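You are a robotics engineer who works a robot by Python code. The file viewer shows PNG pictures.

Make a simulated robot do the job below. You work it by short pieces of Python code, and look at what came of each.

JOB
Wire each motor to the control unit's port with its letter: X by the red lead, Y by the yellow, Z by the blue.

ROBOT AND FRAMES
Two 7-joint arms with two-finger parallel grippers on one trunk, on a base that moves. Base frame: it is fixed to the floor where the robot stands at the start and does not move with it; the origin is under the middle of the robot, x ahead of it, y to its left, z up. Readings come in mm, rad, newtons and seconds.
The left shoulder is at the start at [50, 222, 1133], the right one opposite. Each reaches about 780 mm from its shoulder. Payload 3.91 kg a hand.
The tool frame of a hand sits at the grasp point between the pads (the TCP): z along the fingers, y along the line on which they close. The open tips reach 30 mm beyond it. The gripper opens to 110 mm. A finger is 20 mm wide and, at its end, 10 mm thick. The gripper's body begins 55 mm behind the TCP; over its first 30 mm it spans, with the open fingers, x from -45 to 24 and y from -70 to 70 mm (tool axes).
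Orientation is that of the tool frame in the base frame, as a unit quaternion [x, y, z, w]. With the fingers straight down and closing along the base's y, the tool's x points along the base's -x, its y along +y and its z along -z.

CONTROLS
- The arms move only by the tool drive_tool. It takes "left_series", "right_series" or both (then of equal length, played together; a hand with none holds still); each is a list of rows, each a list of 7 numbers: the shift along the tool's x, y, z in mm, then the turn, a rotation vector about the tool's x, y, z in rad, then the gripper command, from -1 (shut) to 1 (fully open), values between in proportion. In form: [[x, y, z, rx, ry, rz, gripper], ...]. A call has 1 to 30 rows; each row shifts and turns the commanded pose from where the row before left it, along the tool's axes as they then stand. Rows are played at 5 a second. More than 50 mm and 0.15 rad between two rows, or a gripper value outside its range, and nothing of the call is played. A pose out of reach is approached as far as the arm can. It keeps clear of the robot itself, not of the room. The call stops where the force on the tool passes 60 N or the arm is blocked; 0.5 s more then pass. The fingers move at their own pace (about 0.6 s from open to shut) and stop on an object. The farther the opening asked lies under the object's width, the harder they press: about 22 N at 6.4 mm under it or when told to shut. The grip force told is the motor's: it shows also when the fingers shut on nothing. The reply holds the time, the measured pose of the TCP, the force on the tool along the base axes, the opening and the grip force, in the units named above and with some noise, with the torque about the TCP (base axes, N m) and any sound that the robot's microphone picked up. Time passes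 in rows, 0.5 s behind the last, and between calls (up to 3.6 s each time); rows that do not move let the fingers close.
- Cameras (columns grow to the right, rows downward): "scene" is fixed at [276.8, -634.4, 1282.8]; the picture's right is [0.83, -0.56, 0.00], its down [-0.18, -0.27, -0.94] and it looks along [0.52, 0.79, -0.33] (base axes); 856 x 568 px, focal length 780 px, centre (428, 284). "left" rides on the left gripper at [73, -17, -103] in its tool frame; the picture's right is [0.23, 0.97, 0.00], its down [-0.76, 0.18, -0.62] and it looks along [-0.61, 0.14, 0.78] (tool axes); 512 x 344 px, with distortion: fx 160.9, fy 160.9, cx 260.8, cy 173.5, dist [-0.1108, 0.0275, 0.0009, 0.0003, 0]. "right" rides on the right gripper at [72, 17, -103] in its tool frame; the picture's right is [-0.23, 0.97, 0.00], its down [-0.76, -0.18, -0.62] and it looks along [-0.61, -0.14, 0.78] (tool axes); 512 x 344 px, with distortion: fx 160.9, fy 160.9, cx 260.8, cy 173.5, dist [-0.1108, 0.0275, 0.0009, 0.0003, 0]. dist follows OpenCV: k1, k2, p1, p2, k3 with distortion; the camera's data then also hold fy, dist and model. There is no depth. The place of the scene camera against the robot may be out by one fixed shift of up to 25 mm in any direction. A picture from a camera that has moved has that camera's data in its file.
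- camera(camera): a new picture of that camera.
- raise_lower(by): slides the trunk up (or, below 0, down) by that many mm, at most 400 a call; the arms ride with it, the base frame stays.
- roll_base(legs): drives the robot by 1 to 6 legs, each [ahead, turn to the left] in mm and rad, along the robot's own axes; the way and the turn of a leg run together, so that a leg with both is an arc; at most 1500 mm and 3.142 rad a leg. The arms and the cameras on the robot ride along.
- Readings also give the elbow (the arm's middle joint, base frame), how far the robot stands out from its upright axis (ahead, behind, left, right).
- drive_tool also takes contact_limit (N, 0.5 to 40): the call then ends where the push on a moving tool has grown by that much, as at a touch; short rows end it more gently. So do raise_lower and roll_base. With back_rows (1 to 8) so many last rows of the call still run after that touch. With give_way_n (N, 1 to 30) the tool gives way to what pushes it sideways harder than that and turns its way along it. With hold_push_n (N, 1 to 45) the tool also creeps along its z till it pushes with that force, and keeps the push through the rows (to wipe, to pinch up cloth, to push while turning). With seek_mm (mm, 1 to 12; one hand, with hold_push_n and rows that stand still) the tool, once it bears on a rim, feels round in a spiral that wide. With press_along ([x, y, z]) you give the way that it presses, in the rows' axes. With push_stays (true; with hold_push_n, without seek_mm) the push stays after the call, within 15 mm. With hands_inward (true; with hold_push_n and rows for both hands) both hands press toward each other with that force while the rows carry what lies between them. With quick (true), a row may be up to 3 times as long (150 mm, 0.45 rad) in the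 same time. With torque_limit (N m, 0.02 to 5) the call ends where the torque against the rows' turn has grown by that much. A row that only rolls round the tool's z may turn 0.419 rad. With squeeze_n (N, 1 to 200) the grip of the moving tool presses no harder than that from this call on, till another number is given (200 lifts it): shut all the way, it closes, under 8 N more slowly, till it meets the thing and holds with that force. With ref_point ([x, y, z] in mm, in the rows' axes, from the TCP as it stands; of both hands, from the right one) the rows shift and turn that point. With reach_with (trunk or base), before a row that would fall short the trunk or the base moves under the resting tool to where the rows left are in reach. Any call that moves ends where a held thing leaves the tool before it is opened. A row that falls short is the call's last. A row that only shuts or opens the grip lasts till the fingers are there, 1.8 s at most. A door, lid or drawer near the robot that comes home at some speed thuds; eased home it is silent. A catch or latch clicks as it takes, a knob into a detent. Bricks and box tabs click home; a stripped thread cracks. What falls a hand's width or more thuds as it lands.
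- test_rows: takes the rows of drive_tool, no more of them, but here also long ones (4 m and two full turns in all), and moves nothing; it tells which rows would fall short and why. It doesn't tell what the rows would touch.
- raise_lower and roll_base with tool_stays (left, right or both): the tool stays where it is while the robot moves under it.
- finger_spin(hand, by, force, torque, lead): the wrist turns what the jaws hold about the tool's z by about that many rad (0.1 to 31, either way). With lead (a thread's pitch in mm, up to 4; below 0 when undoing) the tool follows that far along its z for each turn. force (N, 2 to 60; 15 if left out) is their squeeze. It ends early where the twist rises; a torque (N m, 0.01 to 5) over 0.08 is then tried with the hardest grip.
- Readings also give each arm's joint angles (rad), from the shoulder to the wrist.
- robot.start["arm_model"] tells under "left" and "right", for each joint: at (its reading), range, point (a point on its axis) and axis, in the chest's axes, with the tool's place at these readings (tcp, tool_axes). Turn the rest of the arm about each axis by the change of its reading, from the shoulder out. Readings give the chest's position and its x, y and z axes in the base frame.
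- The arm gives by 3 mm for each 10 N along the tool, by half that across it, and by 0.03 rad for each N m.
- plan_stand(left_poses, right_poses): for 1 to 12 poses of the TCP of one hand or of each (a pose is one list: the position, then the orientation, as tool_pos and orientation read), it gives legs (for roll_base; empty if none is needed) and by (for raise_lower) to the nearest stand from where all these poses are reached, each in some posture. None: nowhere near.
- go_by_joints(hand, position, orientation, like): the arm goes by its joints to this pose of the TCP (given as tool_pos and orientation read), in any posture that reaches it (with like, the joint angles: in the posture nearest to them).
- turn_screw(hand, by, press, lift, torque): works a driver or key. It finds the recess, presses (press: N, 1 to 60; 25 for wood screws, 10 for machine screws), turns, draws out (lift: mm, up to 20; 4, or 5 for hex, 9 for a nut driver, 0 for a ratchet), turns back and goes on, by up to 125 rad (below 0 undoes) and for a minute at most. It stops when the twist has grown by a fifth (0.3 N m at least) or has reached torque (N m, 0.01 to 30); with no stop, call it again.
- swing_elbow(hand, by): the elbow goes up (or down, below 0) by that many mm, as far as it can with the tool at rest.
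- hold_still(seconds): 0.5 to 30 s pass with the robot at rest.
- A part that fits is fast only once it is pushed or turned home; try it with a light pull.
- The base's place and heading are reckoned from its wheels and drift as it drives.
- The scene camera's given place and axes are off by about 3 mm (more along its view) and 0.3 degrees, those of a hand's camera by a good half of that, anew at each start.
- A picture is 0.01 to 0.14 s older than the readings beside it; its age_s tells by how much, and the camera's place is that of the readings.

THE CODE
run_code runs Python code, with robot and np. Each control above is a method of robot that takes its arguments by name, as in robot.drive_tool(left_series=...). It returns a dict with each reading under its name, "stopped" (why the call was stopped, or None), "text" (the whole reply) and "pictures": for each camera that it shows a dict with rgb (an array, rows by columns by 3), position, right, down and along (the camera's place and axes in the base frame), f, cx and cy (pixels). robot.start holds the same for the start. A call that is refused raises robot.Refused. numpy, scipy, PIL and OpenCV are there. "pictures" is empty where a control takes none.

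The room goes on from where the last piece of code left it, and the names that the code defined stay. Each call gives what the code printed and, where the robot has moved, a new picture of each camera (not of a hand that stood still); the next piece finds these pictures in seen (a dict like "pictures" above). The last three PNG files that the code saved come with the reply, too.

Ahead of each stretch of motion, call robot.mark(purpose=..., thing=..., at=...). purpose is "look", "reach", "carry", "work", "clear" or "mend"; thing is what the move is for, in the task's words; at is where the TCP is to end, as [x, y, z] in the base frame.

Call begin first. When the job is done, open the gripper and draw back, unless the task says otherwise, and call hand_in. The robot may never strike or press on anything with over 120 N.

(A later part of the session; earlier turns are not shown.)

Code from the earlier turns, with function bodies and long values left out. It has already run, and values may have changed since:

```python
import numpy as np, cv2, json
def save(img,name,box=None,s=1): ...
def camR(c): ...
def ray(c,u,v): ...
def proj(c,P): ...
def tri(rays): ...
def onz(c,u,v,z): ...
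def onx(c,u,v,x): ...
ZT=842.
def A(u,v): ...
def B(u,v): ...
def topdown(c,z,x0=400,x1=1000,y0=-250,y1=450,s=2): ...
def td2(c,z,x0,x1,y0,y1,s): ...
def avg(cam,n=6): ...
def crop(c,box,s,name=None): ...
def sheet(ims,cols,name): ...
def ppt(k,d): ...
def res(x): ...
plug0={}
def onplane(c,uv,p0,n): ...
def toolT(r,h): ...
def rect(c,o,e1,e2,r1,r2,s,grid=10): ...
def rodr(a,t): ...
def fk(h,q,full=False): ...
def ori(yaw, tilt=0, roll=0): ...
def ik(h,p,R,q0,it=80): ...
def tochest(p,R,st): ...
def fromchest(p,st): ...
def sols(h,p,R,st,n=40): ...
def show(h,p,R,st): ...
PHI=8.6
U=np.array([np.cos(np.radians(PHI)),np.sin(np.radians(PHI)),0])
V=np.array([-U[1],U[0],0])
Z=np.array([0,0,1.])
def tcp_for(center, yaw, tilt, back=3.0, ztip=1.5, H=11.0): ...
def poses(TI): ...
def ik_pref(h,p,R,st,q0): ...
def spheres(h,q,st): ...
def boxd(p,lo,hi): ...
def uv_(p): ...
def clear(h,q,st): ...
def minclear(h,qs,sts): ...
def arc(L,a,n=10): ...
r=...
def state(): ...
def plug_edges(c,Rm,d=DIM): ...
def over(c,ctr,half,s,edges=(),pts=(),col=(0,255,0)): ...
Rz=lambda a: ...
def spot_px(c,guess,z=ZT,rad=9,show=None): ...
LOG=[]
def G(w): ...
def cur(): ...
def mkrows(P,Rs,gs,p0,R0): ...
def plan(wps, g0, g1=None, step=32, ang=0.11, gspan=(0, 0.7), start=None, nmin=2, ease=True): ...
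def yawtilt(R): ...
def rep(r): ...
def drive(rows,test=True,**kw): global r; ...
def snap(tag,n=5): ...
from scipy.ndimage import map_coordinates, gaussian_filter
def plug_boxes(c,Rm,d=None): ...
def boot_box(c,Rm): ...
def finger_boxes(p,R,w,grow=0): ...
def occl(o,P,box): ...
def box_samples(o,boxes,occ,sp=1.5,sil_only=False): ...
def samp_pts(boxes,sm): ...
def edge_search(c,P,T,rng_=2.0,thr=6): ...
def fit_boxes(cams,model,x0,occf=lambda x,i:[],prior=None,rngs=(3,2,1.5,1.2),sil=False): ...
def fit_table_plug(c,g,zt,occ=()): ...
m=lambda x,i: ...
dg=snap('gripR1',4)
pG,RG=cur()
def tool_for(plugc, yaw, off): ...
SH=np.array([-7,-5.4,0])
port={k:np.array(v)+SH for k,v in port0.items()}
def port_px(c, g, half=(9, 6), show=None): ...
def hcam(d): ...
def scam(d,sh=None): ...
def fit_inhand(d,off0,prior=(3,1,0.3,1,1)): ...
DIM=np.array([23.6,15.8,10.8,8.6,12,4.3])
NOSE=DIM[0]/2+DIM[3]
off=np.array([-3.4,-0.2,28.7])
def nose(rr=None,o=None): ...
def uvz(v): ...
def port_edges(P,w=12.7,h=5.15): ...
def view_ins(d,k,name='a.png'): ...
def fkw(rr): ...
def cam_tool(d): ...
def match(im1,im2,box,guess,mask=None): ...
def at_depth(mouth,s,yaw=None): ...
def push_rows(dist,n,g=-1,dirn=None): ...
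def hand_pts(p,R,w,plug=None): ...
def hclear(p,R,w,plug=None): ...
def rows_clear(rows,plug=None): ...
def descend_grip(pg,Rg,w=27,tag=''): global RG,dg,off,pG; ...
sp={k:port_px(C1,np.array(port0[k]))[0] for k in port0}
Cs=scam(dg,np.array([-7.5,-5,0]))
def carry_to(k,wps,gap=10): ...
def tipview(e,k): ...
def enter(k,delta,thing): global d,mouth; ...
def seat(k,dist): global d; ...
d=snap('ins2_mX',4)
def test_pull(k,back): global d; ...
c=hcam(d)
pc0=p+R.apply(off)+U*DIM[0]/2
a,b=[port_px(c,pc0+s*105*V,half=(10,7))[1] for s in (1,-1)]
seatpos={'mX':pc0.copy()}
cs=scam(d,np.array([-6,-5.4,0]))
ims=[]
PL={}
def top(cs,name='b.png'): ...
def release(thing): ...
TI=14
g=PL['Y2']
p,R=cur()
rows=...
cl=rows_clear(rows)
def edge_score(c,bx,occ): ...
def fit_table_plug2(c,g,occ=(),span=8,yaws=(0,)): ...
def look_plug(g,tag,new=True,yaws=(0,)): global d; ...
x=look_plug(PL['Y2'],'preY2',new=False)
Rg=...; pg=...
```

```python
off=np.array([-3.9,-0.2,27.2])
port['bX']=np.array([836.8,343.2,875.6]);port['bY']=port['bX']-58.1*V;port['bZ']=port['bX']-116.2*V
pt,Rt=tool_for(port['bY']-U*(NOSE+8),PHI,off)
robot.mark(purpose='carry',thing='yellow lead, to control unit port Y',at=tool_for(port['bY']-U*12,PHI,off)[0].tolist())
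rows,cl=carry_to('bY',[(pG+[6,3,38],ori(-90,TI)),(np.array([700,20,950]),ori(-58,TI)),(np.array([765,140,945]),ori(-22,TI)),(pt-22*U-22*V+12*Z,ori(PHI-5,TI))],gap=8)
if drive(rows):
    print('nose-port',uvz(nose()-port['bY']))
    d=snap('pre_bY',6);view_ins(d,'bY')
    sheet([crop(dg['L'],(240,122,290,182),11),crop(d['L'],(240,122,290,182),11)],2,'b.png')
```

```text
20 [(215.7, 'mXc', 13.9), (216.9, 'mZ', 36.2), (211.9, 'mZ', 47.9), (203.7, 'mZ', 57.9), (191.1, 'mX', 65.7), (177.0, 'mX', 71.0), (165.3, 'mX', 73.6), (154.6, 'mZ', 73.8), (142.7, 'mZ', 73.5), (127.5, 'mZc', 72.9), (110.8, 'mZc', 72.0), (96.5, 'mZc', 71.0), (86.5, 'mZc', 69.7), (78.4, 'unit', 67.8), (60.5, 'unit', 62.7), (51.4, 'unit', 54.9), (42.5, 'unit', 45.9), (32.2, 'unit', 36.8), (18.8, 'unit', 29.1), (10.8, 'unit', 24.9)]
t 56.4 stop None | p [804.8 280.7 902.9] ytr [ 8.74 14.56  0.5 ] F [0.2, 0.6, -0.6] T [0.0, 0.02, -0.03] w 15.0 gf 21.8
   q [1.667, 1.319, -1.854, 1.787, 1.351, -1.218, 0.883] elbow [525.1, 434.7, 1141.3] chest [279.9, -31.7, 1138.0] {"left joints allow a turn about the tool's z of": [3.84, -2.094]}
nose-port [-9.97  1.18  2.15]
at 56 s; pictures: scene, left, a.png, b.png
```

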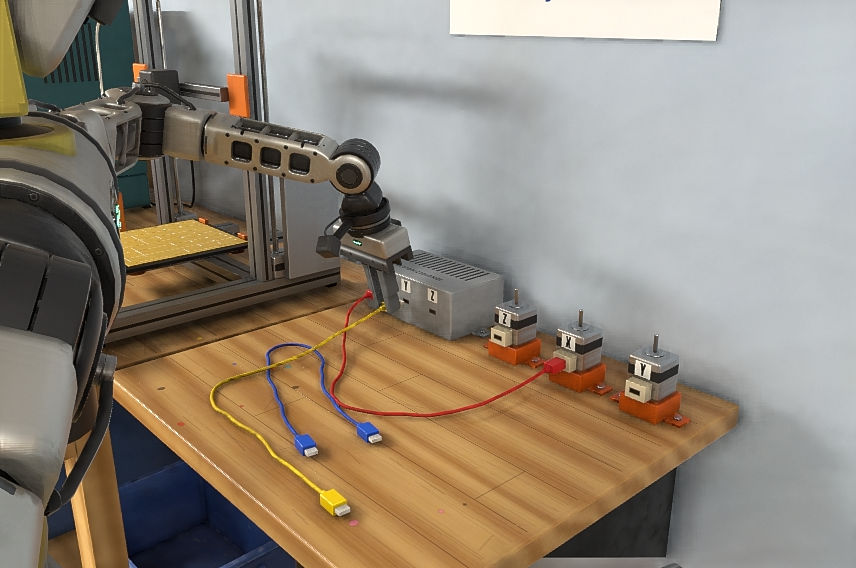

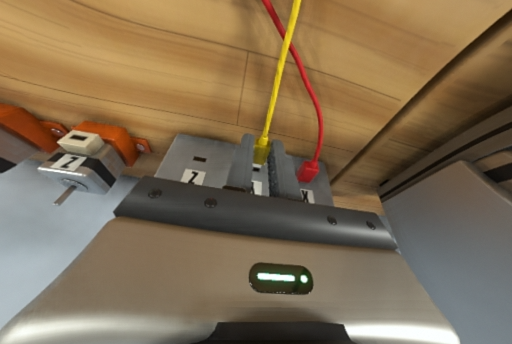

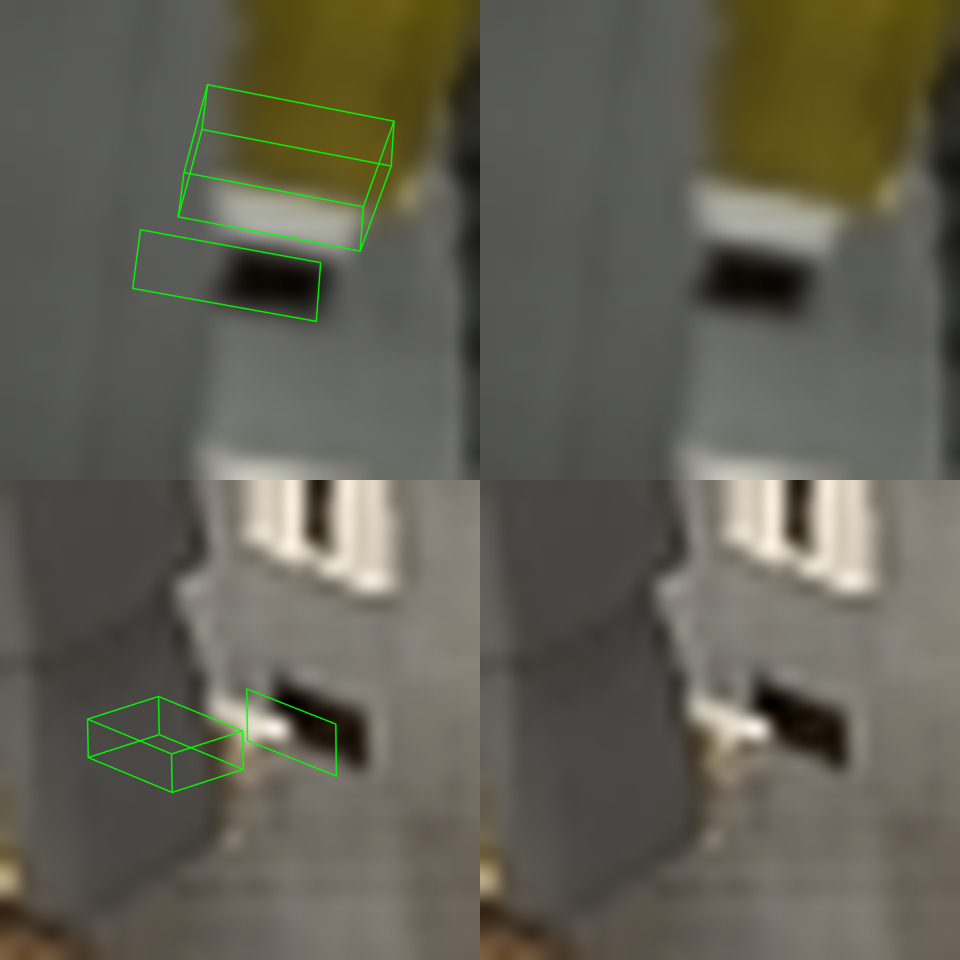

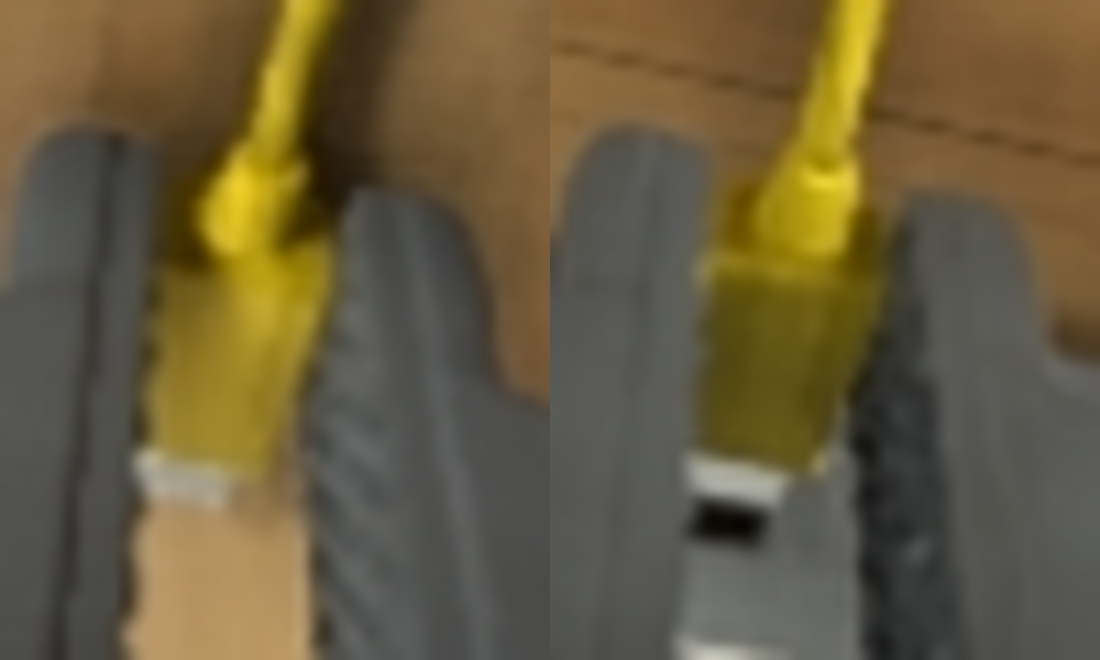

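```python
d1=d;d=snap('pre2_bY',6)
print(d1['L']['position'],d['L']['position'],cam_tool(d)[0]-cur()[0],fkw(r)[0]-cur()[0])
print(match(d1['L']['rgb'],d['L']['rgb'],(180,150,215,186),(0,0)),match(d1['S']['rgb'],d['S']['rgb'],(350,228,400,256),(0,0)))
c=hcam(d)
# box corner features: slot Z and motor Z socket
for du in (-2,-1,0,1):
    a=port_px(c,port['bZ']+du*U)[1];b=port_px(c,np.array([873,100.5,876.6])+du*U,half=(10,7))[1]
    print(du,'bY-nose via Z',uvz(a+58.0*V-nose()),'mZ-bZ',uvz(b-a))
for tag in ('pull_bX','pull_mX','pre_mX'):
    e=[q for q in LOG if q['tag']==tag][0];c=hcam(e)
    if 'mX' in tag:
        a=port_px(c,port['bZ'])[1];a2=port_px(c,port['bY'])[1];b=port_px(c,np.array([873,100.5,876.6]),half=(10,7))[1];print(tag,uvz(a),uvz(a2),uvz(b),uvz(b-a))
Cs=scam(d);print('scene mZ-bZ',uvz(onplane(Cs,sp['mZ'],[873,100.5,876.6],U)-onplane(Cs,sp['bZ'],port['bZ'],U)))
```

```text
[715.4 247.  985.5] [715.4 247.  985.5] [ 2.73 -1.34  0.13] [ 0.64 -1.77 -0.53]
(array([-0.  , -0.  ,  1.01,  0.18]), np.float64(0.33115084018073865)) (array([-0.  , -0.  ,  1.  , -0.03]), np.float64(0.34433781919218015))
-2 bY-nose via Z [ 7.97 -0.57 -0.93] mZ-bZ [  -0.5 -125.5    0.3]
-1 bY-nose via Z [ 8.97 -0.87 -1.74] mZ-bZ [  -0.5  -126.4     0.29]
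0 bY-nose via Z [ 9.97 -1.16 -2.54] mZ-bZ [  -0.5  -127.36    0.26]
1 bY-nose via Z [10.97 -1.46 -3.34] mZ-bZ [  -0.5  -128.29    0.27]
Traceback (most recent call last):
  File "code47", line 11, in <module>
    e=[q for q in LOG if q['tag']==tag][0];c=hcam(e)
      ~~~~~~~~~~~~~~~~~~~~~~~~~~~~~~~~~^^^
IndexError: list index out of range
at 56 s; pictures: none, as the robot has not moved
```

```python
dep=enter('bY',(8.4,-0.3,-1.4),'yellow lead, plug into control unit port Y')
view_ins(d,'bY','b.png')
c=hcam(d)
rr_=np.array([uvz(port_px(c,port['bZ']+du*U)[1]+58.0*V-nose()) for du in (-4,-2,0,2)]);print(rr_)
u_at=np.interp(0.3,rr_[::-1,2],rr_[::-1,0]);print('mouth ahead of nose, if level',u_at)
```

```text
t 58.3 stop stopped in row 7 (left hand): the force on the tool changed by as much as was asked; the commanded pose now lies on the row's line, as far along as the tool got | p [816.9 282.7 901.9] ytr [ 8.74 13.57 -0.35] F [0.4, 0.6, -0.2] T [0.0, -0.04, -0.03] w 15.0 gf 22.4
   q [1.655, 1.292, -1.841, 1.721, 1.391, -1.213, 0.84] elbow [531.9, 428.3, 1144.9] chest [280.0, -31.7, 1138.0] {"left joints allow a turn about the tool's z of": [3.84, -2.094], 'stopped in row 7 (left hand)': "the force on the tool changed by as much as was asked; the commanded pose now lies on the row's line, as far along as the tool got"}
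nose-mouth [ 3.42  0.09 -0.13]
[[-5.85  0.77  3.43]
 [-3.85  0.08  1.65]
 [-1.85 -0.58 -0.13]
 [ 0.15 -1.27 -1.91]]
mouth ahead of nose, if level -2.331594428793791
at 58 s; pictures: scene, left, b.png
```

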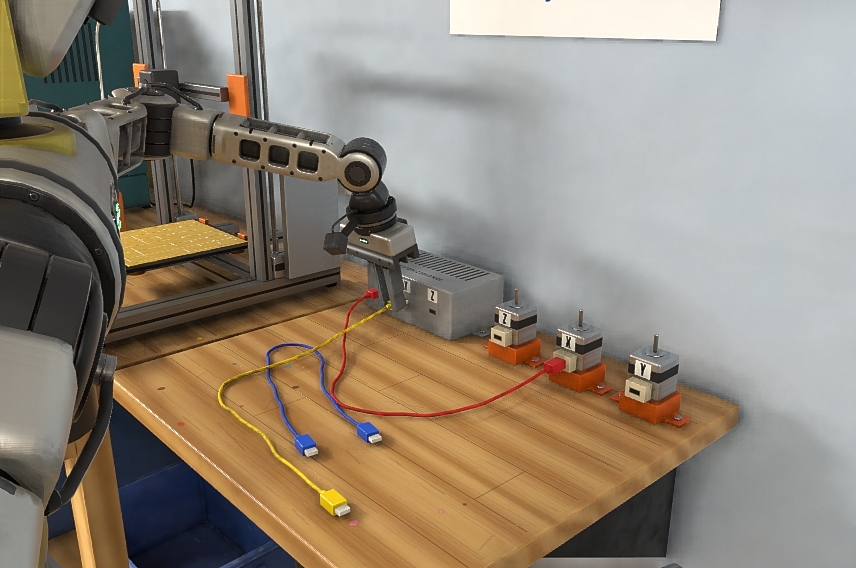

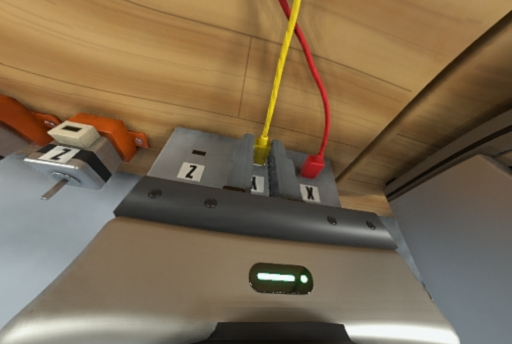

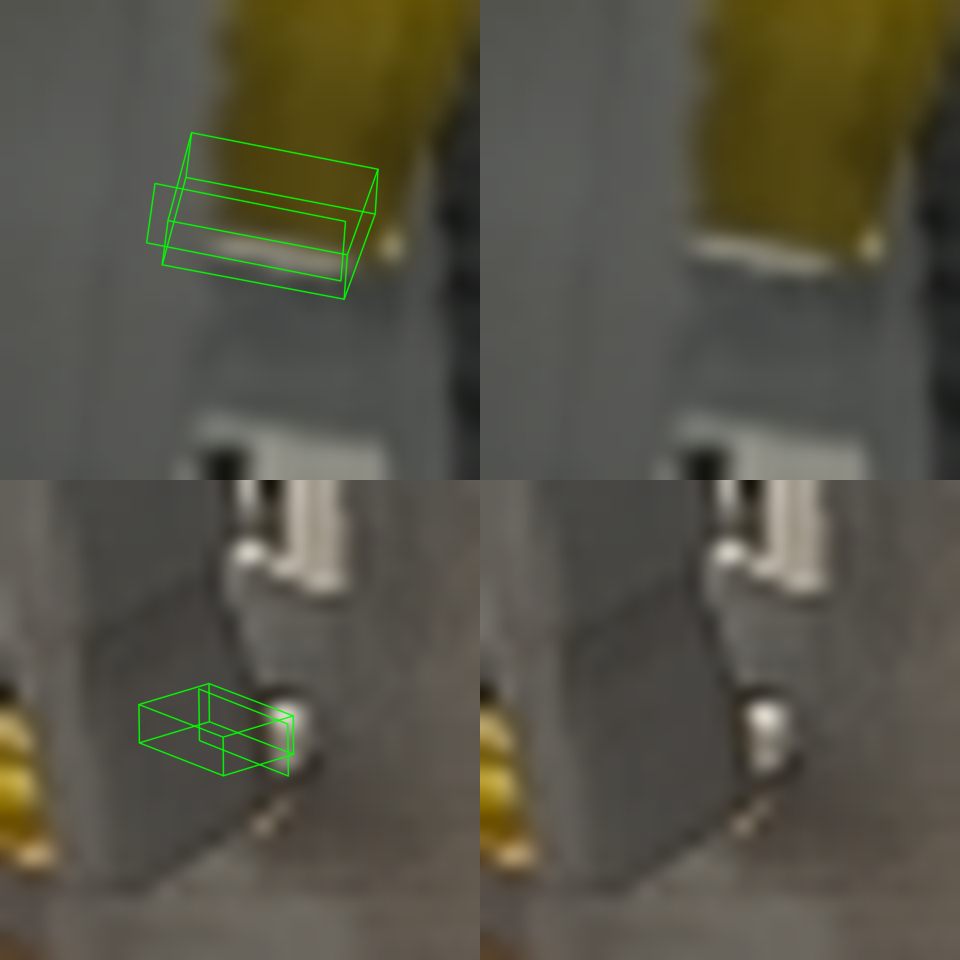

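```python
seat('bY',10.3);ok='heard' in r
if ok:
    F,mv=test_pull('yellow plug in port Y',7.3);d['tag']='pull_bY';d['off']=off.copy();d['TI']=TI
    seatpos['bY']=cur()[0]+cur()[1].apply(off)+U*DIM[0]/2;print(seatpos)
    cs=scam(d,np.array([-6,-5.4,0]));g,e=fit_table_plug2(cs,PL['Y1']);print('Y1',g,e)
    if F>1 and mv[0]>-2:
        release('yellow lead, plug in port Y')
        g=g+[-1.5,4.5,0];TI=14
        pg,Rg=tcp_for([g[0],g[1],ZT+5.4],g[2],TI,back=2,ztip=0.6,H=10.8)
        robot.mark(purpose='reach',thing='yellow lead, second plug',at=pg.tolist())
        p,R=cur()
        rows=plan([(p+[-14,-4,26],ori(PHI-2,TI)),(np.array([690,110,938]),ori(-42,TI)),(pg+[12,16,42],ori(g[2]+5,TI)),(pg+[0,0,22],Rg)],G(30),step=38,ang=0.12)
        cl=rows_clear(rows);print(len(rows),cl)
        if min(c[0] for c in cl[1:])>8 and drive(rows): x=look_plug(g,'preY1')
```

```text
t 59.6 stop None | p [821.8 282.7 902.7] ytr [ 8.87 12.77 -0.18] F [-10.3, -2.3, 0.9] T [-0.05, 0.22, 0.02] w 15.0 gf 21.9
   q [1.651, 1.265, -1.836, 1.676, 1.414, -1.222, 0.815] elbow [539.5, 427.4, 1141.5] chest [278.2, -30.9, 1139.3] {"left joints allow a turn about the tool's z of": [3.84, -2.094], 'heard': 'snap'}
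nose-mouth [ 7.91 -0.5   0.24]
t 60.5 stop None | p [821.3 282.6 902.2] ytr [ 8.86 13.8  -0.26] F [4.1, 1.1, -1.4] T [0.02, -0.06, 0.03] w 14.9 gf 21.6
   q [1.649, 1.281, -1.834, 1.703, 1.391, -1.21, 0.834] elbow [538.3, 428.5, 1141.5] chest [280.5, -32.0, 1138.1] {"left joints allow a turn about the tool's z of": [3.84, -2.094]}
pull N 4.218390040080804 moved [-0.04 -0.06  0.05]
{'mX': array([887.26,  -0.83, 875.7 ]), 'bY': array([843.17, 285.63, 876.72])}
Y1 [544.66 -69.56 -85.75] 0.30290939126635225
t 61.6 stop None | p [821.4 282.6 902.3] ytr [ 8.85 13.79 -0.38] F [-0.4, -0.2, 0.6] T [-0.01, -0.01, -0.01] w 29.8 gf 0.1
   q [1.646, 1.279, -1.833, 1.696, 1.393, -1.21, 0.831] elbow [538.2, 424.6, 1142.2] chest [279.8, -30.6, 1138.0] {'left_mean force': [-0.43, -0.02, -0.13], 'right_mean force': [-0.11, -0.36, 0.18], "left joints allow a turn about the tool's z of": [3.84, -2.094]}
17 [(19.3, 'unit', 48.8), (33.7, 'unit', 56.8), (48.0, 'unit', 59.2), (62.8, 'unit', 61.1), (78.2, 'unit', 62.5), (94.6, 'unit', 63.4), (111.9, 'unit', 64.0), (130.8, 'unit', 64.4), (149.5, 'unit', 64.5), (166.4, 'mZ', 64.1), (187.5, 'mZ', 62.7), (211.3, 'mZ', 60.3), (237.7, 'mX', 56.6), (261.3, 'mX', 51.7), (283.3, 'mXc', 45.3), (292.6, 'mXc', 34.2), (294.3, 'mXc', 22.6)]
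t 65.7 stop None | p [538.9 -55.8 896.2] ytr [-86.19  13.73  -0.21] F [0.1, 0.4, 1.5] T [0.02, -0.01, 0.0] w 29.8 gf 0.1
   q [1.578, 0.499, -1.81, 2.393, 1.255, -1.211, 0.653] elbow [664.4, 241.5, 1130.1] chest [278.9, -30.8, 1133.4] {"left joints allow a turn about the tool's z of": [5.76, -2.443]}
plug [543.91 -63.7  -84.73] 0.3732103647460845
at 66 s; pictures: scene, left, b.png
```

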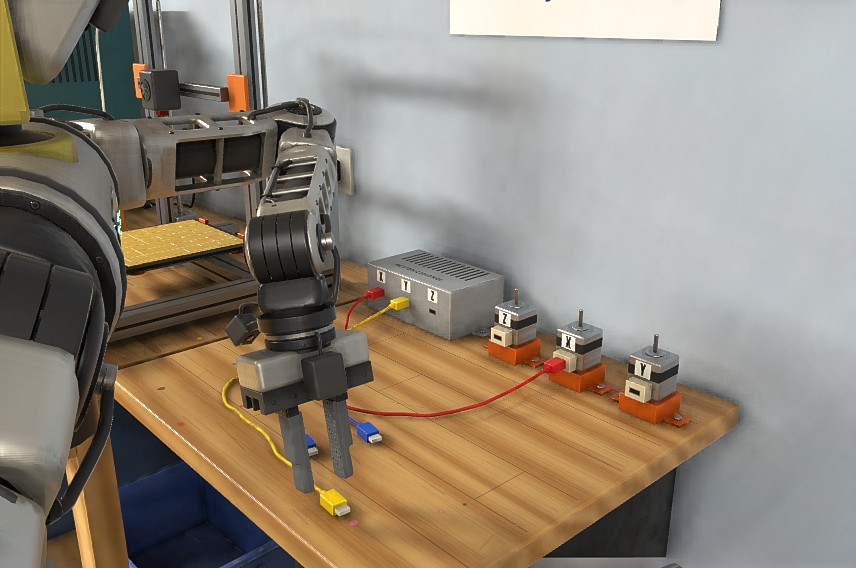

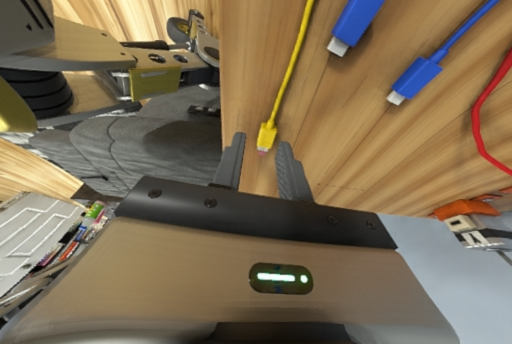

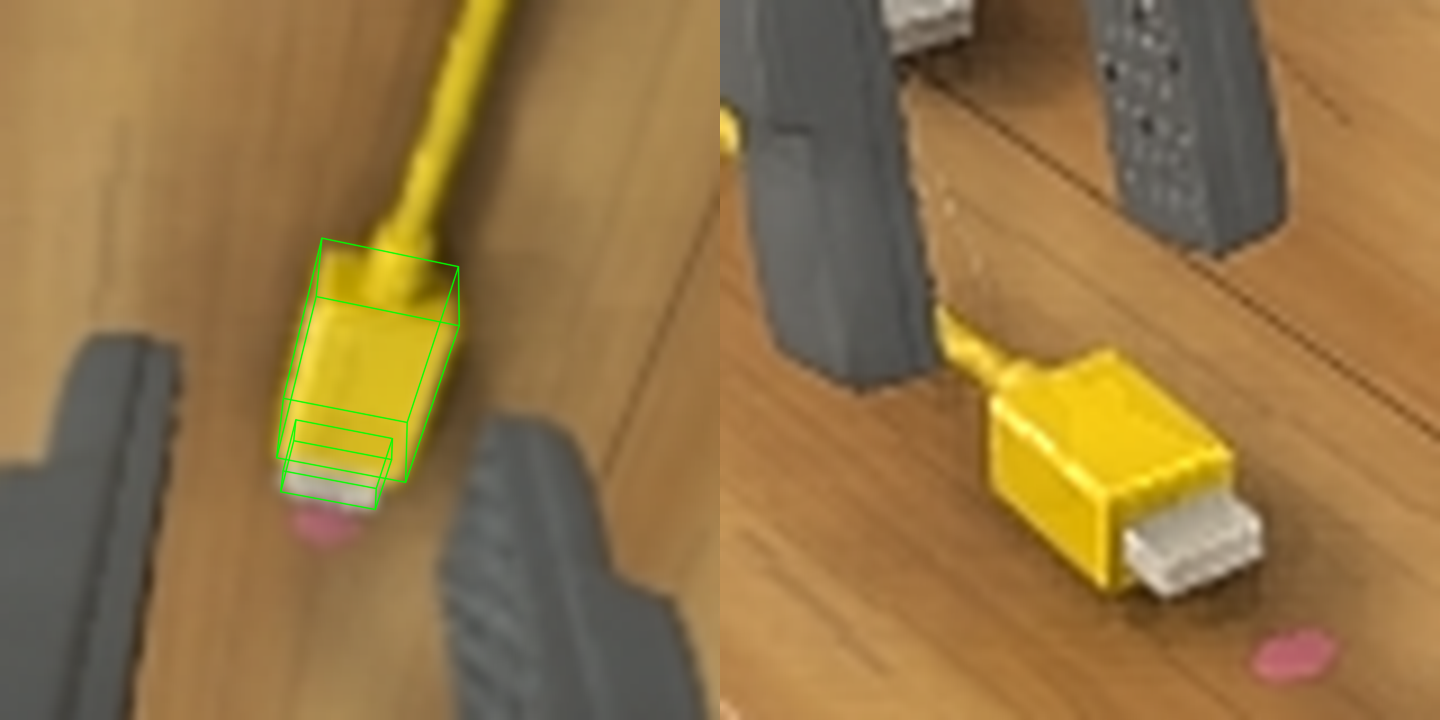

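```python
pg,Rg=tcp_for([543.9,-64.3,ZT+5.4],-85.3,TI,back=2,ztip=0.6,H=10.8)
ok=descend_grip(pg,Rg,27,'Y1');print(ok)
if ok:
    off[1]=-0.2
    port['mX']=np.array([888.2,-2.0,876.3]);port['mY']=port['mX']-105.2*V;port['mZ']=port['mX']+104.6*V
    pt,Rt=tool_for(port['mY']-U*(NOSE+9),PHI,off)
    robot.mark(purpose='carry',thing='yellow lead, to motor Y',at=tool_for(port['mY']-U*12,PHI,off)[0].tolist())
    rows,cl=carry_to('mY',[(pG+[5,-6,50],ori(-83,TI)),(np.array([630,-118,985]),ori(-58,TI)),(np.array([745,-135,965]),ori(-22,TI)),(pt-24*U-3*V+6*Z,ori(PHI-3,TI))],gap=9)
    if drive(rows):
        print('nose-port',uvz(nose()-port['mY']))
        d=snap('pre_mY',6);view_ins(d,'mY','b.png')
        sheet([crop(dg['L'],(240,122,290,182),11),crop(d['L'],(240,122,290,182),11)],2,'c.png')
```

```text
t 67.1 stop None | p [544.8 -55.1 874.8] ytr [-85.07  14.16   0.21] F [-0.7, -0.1, -0.3] T [0.01, -0.02, 0.02] w 27.2 gf 0.0
   q [1.525, 0.508, -1.857, 2.368, 1.162, -1.19, 0.66] elbow [666.3, 243.2, 1114.2] chest [278.9, -30.8, 1133.4] {"left joints allow a turn about the tool's z of": [4.712, -2.793]}
t 67.6 stop None | p [544.8 -55.1 874.7] ytr [-85.07  14.16   0.21] F [-0.2, 0.1, -0.9] T [0.01, -0.03, -0.01] w 15.1 gf 22.7
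   q [1.525, 0.508, -1.857, 2.368, 1.162, -1.189, 0.66] elbow [666.3, 243.2, 1114.2] chest [278.9, -30.8, 1133.4] {'left_mean force': [-0.23, -0.13, 0.12], 'right_mean force': [0.03, 0.17, 0.12], "left joints allow a turn about the tool's z of": [4.712, -2.793]}
off [-2.52 -1.45 28.79] [ 0.15 -1.45 -0.    0.39  0.27] 0.3151964102068892 nose beyond finger 3.9473641042199095
True
20 [(291.5, 'mXc', 13.0), (295.3, 'mXc', 39.3), (298.1, 'mXc', 58.8), (292.5, 'mX', 77.2), (280.4, 'mY', 93.0), (266.1, 'mY', 103.7), (251.4, 'mY', 106.9), (236.9, 'mY', 106.1), (222.7, 'mY', 104.1), (204.8, 'mYc', 101.2), (185.9, 'mYc', 97.5), (166.8, 'mYc', 93.2), (147.3, 'mYc', 88.5), (127.0, 'mYc', 82.1), (105.3, 'mYc', 71.2), (82.8, 'mYc', 58.0), (60.4, 'mYc', 44.7), (38.7, 'mYc', 33.7), (19.7, 'mYc', 27.9), (9.3, 'mYc', 25.6)]
t 72.1 stop None | p [ 865.9 -109.9  900.4] ytr [ 8.89 13.59 -0.02] F [0.2, -0.2, 0.1] T [0.01, 0.02, 0.01] w 15.2 gf 21.7
   q [1.569, 0.112, -1.745, 0.991, 1.435, -1.351, 1.281] elbow [670.7, 126.7, 1127.1] chest [281.2, -31.2, 1130.0] {"left joints allow a turn about the tool's z of": [4.189, -1.745]}
nose-port [-8.57  1.79 -3.43]
at 72 s; pictures: scene, left, a.png, b.png, c.png
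```

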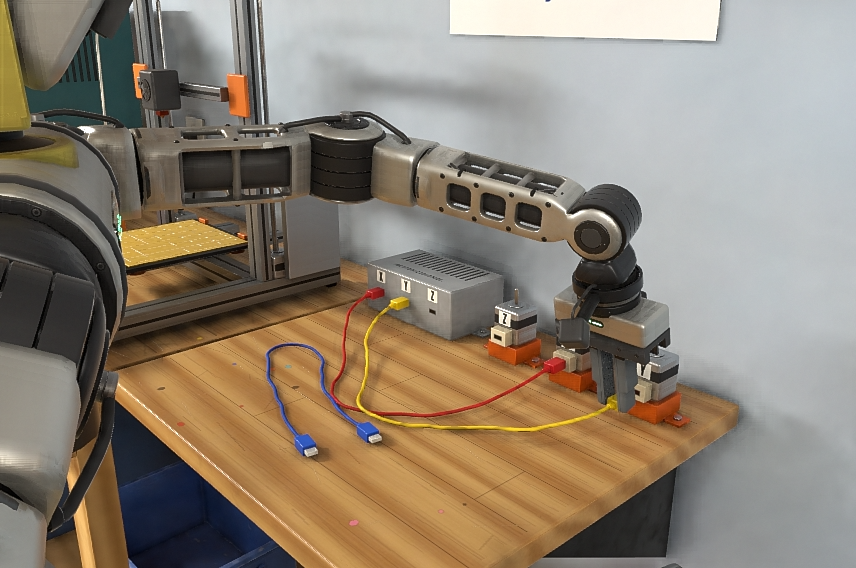

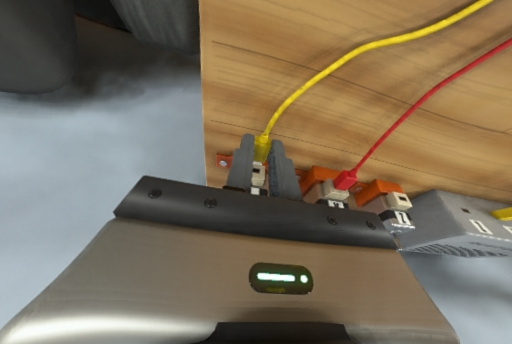

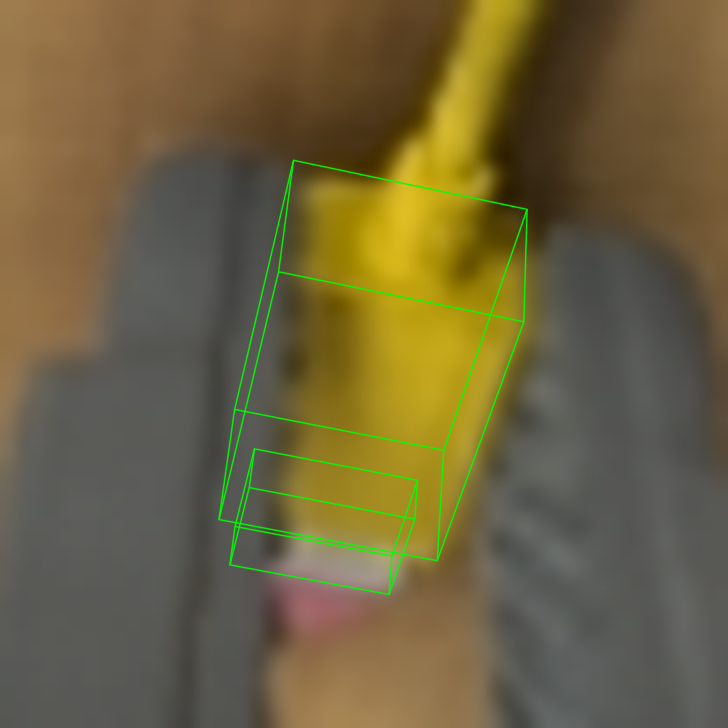

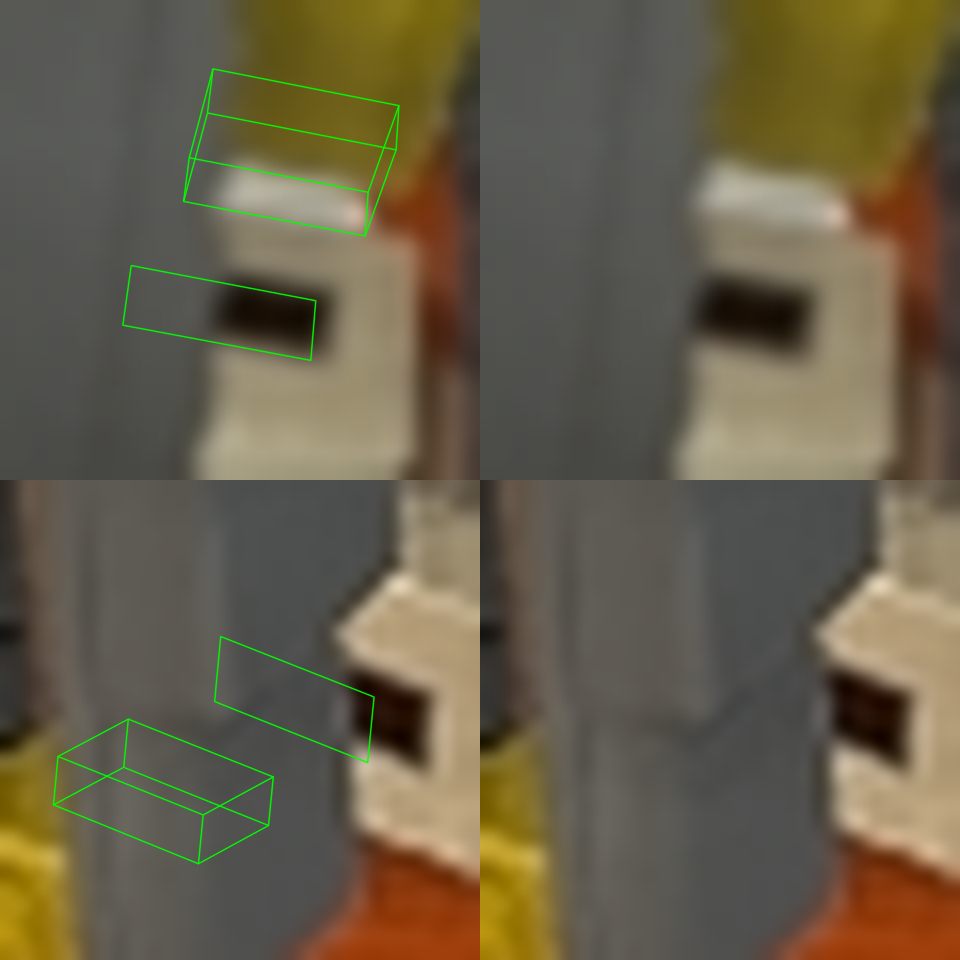

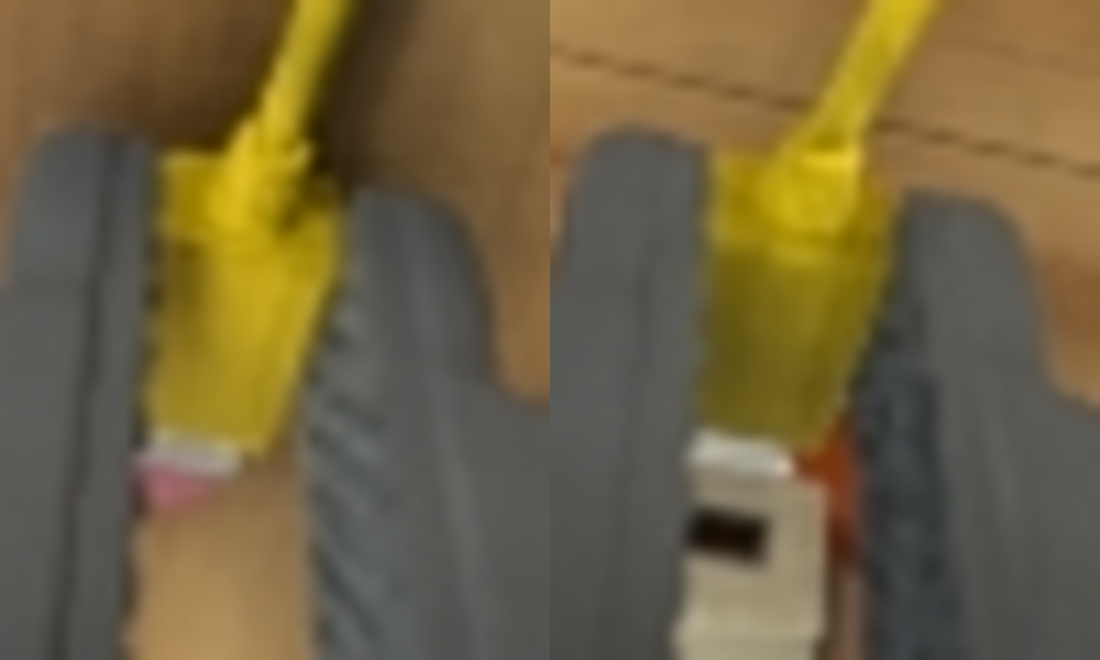

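```python
d['off']=off.copy();d['TI']=TI
c=hcam(d)
for du in (-2,-1,0,1,2):
    a=port_px(c,port['mZ']+du*U,half=(10,7))[1];print(du,'mZ-nose',uvz(a-nose()))
e=[q for q in LOG if q['tag']=='pull_red plug in motor X'][0];e['tag']='pull_mX'
def rearview(e,sh):
    p,R=toolT(e['r'],'left');cs=scam(e,sh);w=e['r']['left_gripper_width']/2+1.2
    E=[(p+R.apply(a),p+R.apply(b)) for a,b in (([10,-w,30],[10,-w-9,30]),([10,-w-9,30],[-10,-w-9,30]),([-10,-w-9,30],[-10,-w-9,10]),([10,-w,30],[10,-w,0]),([10,-w-9,30],[10,-w-9,10]))]
    E+=plug_edges(p+R.apply(e['off']),(R*ori(0,e['TI']).inv()).as_matrix())[:12]
    return [over(cs,p+R.apply([2,-5,26]),20,12,E),over(cs,p+R.apply([2,-5,26]),20,12)]
def sh_for(k,P):  # scene shift that puts slot k exactly on point P
    cs=scam(d);o,dd=ray(cs,*sp[k]);q=o+dd*((P-o)@dd);return SH+(P-q)
e2=[q for q in LOG if q['tag']=='pull_bY'][0]
a=rearview(e,sh_for('mX',seatpos['mX']));b=rearview(d,sh_for('mY',port['mY']));g_=rearview(e2,sh_for('bY',seatpos['bY']))
print(sh_for('mX',seatpos['mX']),sh_for('mY',port['mY']),sh_for('bY',seatpos['bY']))
sheet([a[0],b[0],g_[0],a[1],b[1],g_[1]],3,'a.png')
cs=scam(d);J=np.array([proj(cs,port['mY']+v)[0]-proj(cs,port['mY'])[0] for v in (U,V,Z)]).T;print(J)
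```

```text
-2 mZ-nose [  6.57 202.72   4.32]
-1 mZ-nose [  7.57 204.44   3.52]
0 mZ-nose [  8.57 206.14   2.7 ]
1 mZ-nose [  9.57 207.81   1.87]
2 mZ-nose [ 10.57 209.49   1.04]
[-10.62  -2.41  -0.86] [-9.44 -2.79 -0.41] [-10.94  -3.    -0.16]
[[ 0.5  -0.75  0.08]
 [-0.27 -0.3  -0.79]]
at 72 s; pictures: a.png
```

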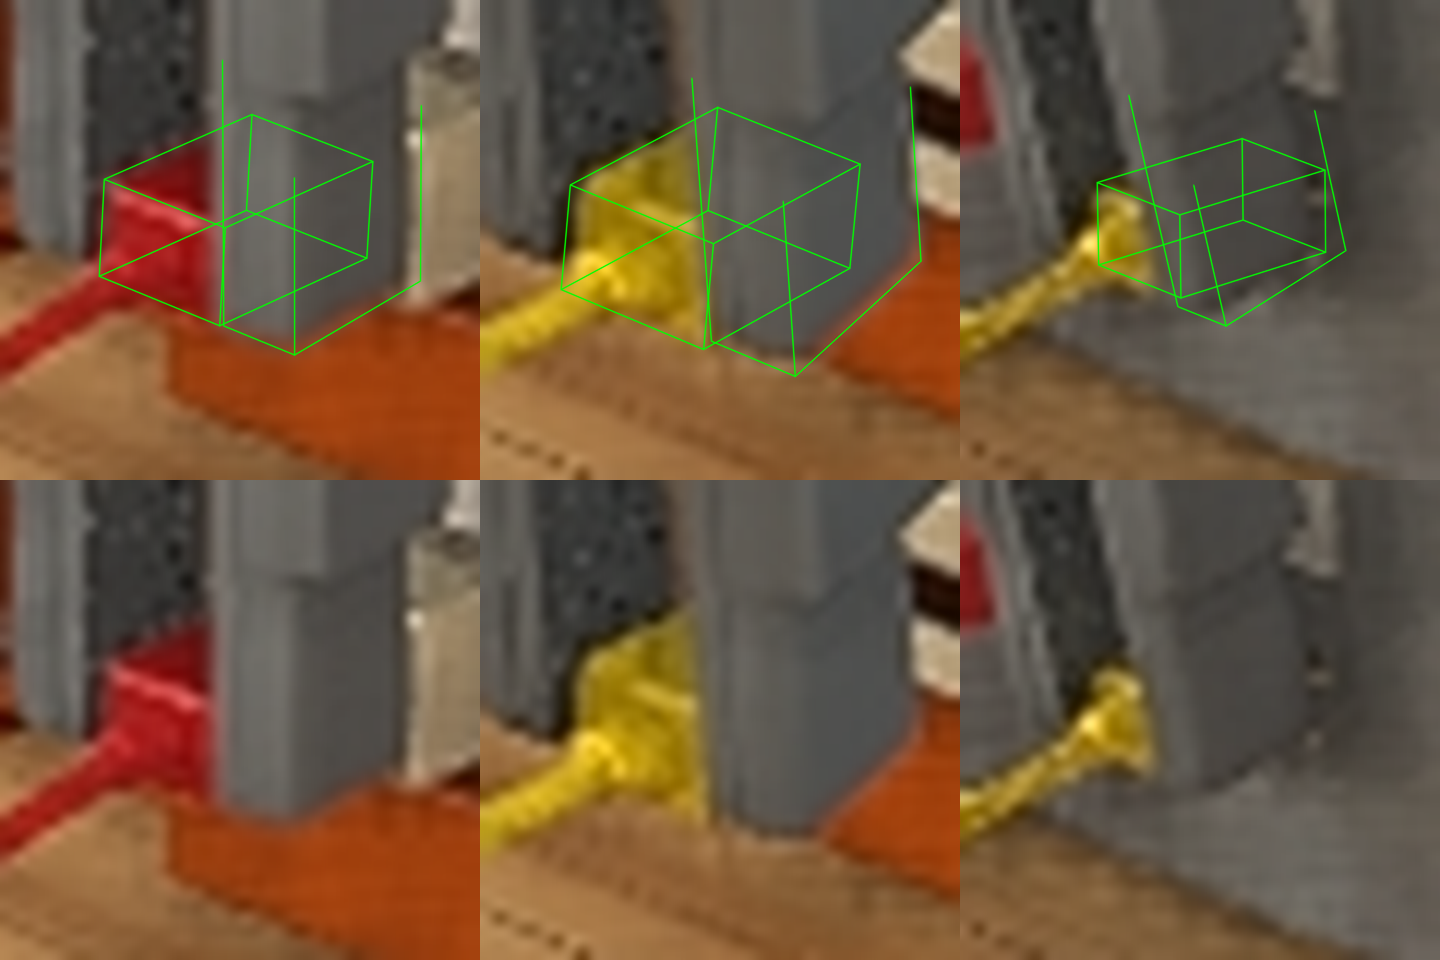

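```python
dep=enter('mY',(9.4,-0.7,2.3),'yellow lead, plug into motor Y')
view_ins(d,'mY','b.png')
c=hcam(d)
rr_=np.array([uvz(port_px(c,port['mZ']+du*U,half=(10,7))[1]-nose()) for du in (-3,-1,1,3)]);print(rr_)
u_at=np.interp(0,rr_[::-1,2],rr_[::-1,0]);print('mouth ahead of nose, if level',u_at)
```

```text
t 74.0 stop stopped in row 7 (left hand): the force on the tool changed by as much as was asked; the commanded pose now lies on the row's line, as far along as the tool got | p [ 874.4 -109.   905.1] ytr [ 8.34 14.06  0.13] F [-0.5, -0.3, -0.5] T [0.03, 0.07, -0.01] w 15.2 gf 22.4
   q [1.566, 0.091, -1.754, 0.934, 1.442, -1.335, 1.237] elbow [667.2, 118.8, 1129.5] chest [279.1, -31.3, 1134.6] {"left joints allow a turn about the tool's z of": [4.189, -1.745], 'stopped in row 7 (left hand)': "the force on the tool changed by as much as was asked; the commanded pose now lies on the row's line, as far along as the tool got"}
nose-mouth [-0.64  0.1   2.64]
[[ -3.19 203.44   2.04]
 [ -1.19 207.05   0.24]
 [  0.81 210.66  -1.53]
 [  2.81 214.26  -3.29]]
mouth ahead of nose, if level -0.9162243836049492
at 74 s; pictures: scene, left, b.png
```

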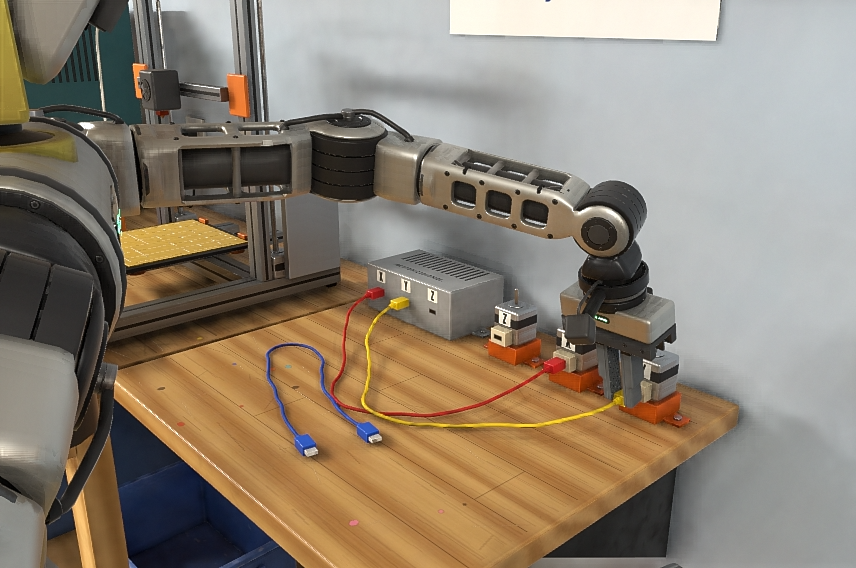

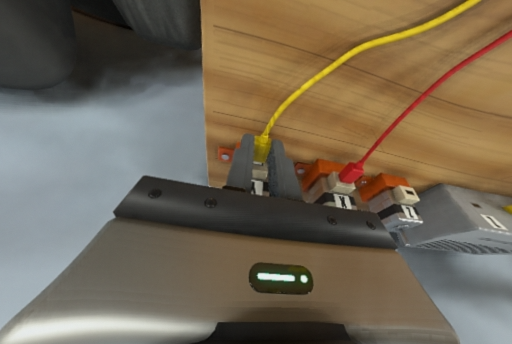

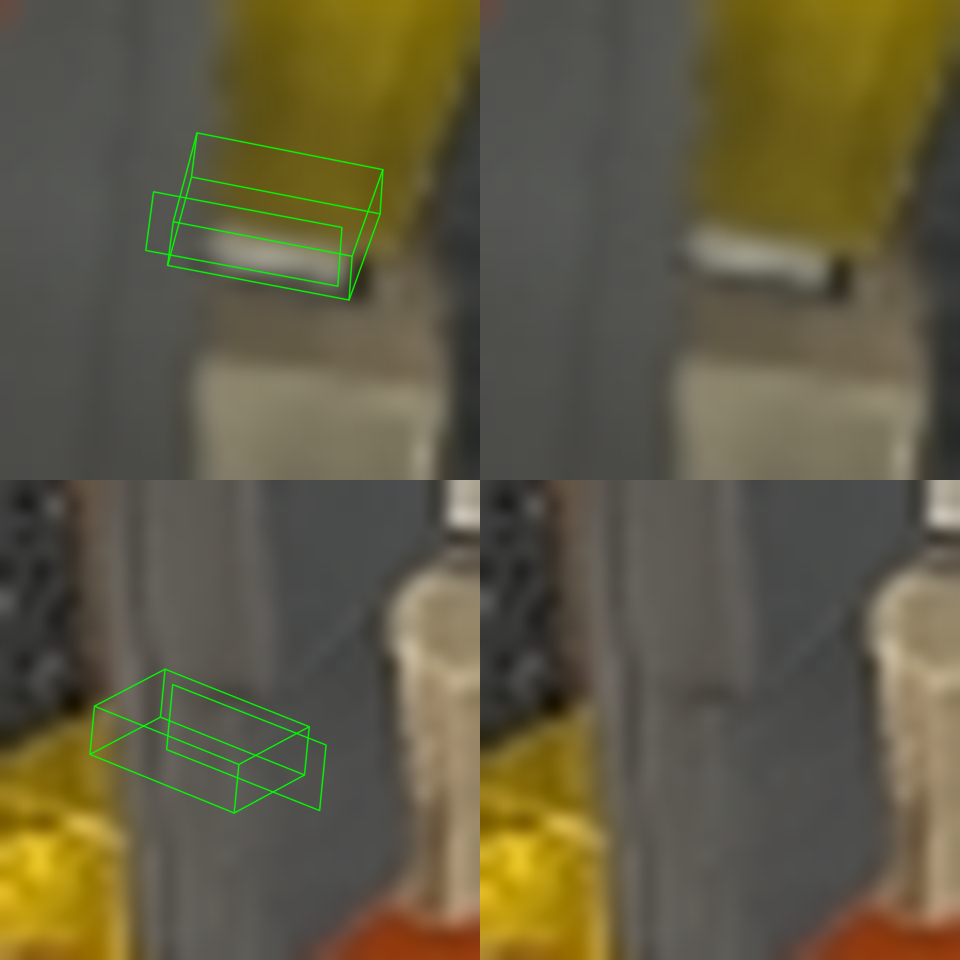

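```python
p,R=cur();n1=nose()
robot.mark(purpose='work',thing='yellow lead, plug into motor Y',at=(p+8*U).tolist())
rows=[[*map(float,R.inv().apply(0.6*U+0.6*V)),0,0,0,-1]]+push_rows(11.6,5)
drive(rows,contact_limit=15);print('moved',uvz(nose()-n1))
d=snap('home_mY',4);view_ins(d,'mY','b.png')
```

```text
t 75.5 stop None | p [ 881.4 -107.7  903.9] ytr [ 8.22 13.37  0.19] F [-11.3, 1.5, -0.4] T [0.07, 0.28, 0.09] w 15.1 gf 21.6
   q [1.557, 0.066, -1.742, 0.855, 1.456, -1.342, 1.178] elbow [666.6, 113.8, 1129.1] chest [278.2, -31.0, 1133.9] {"left joints allow a turn about the tool's z of": [4.189, -1.745], 'heard': 'snap'}
moved [ 6.78  0.21 -1.56]
at 76 s; pictures: scene, left, b.png
```

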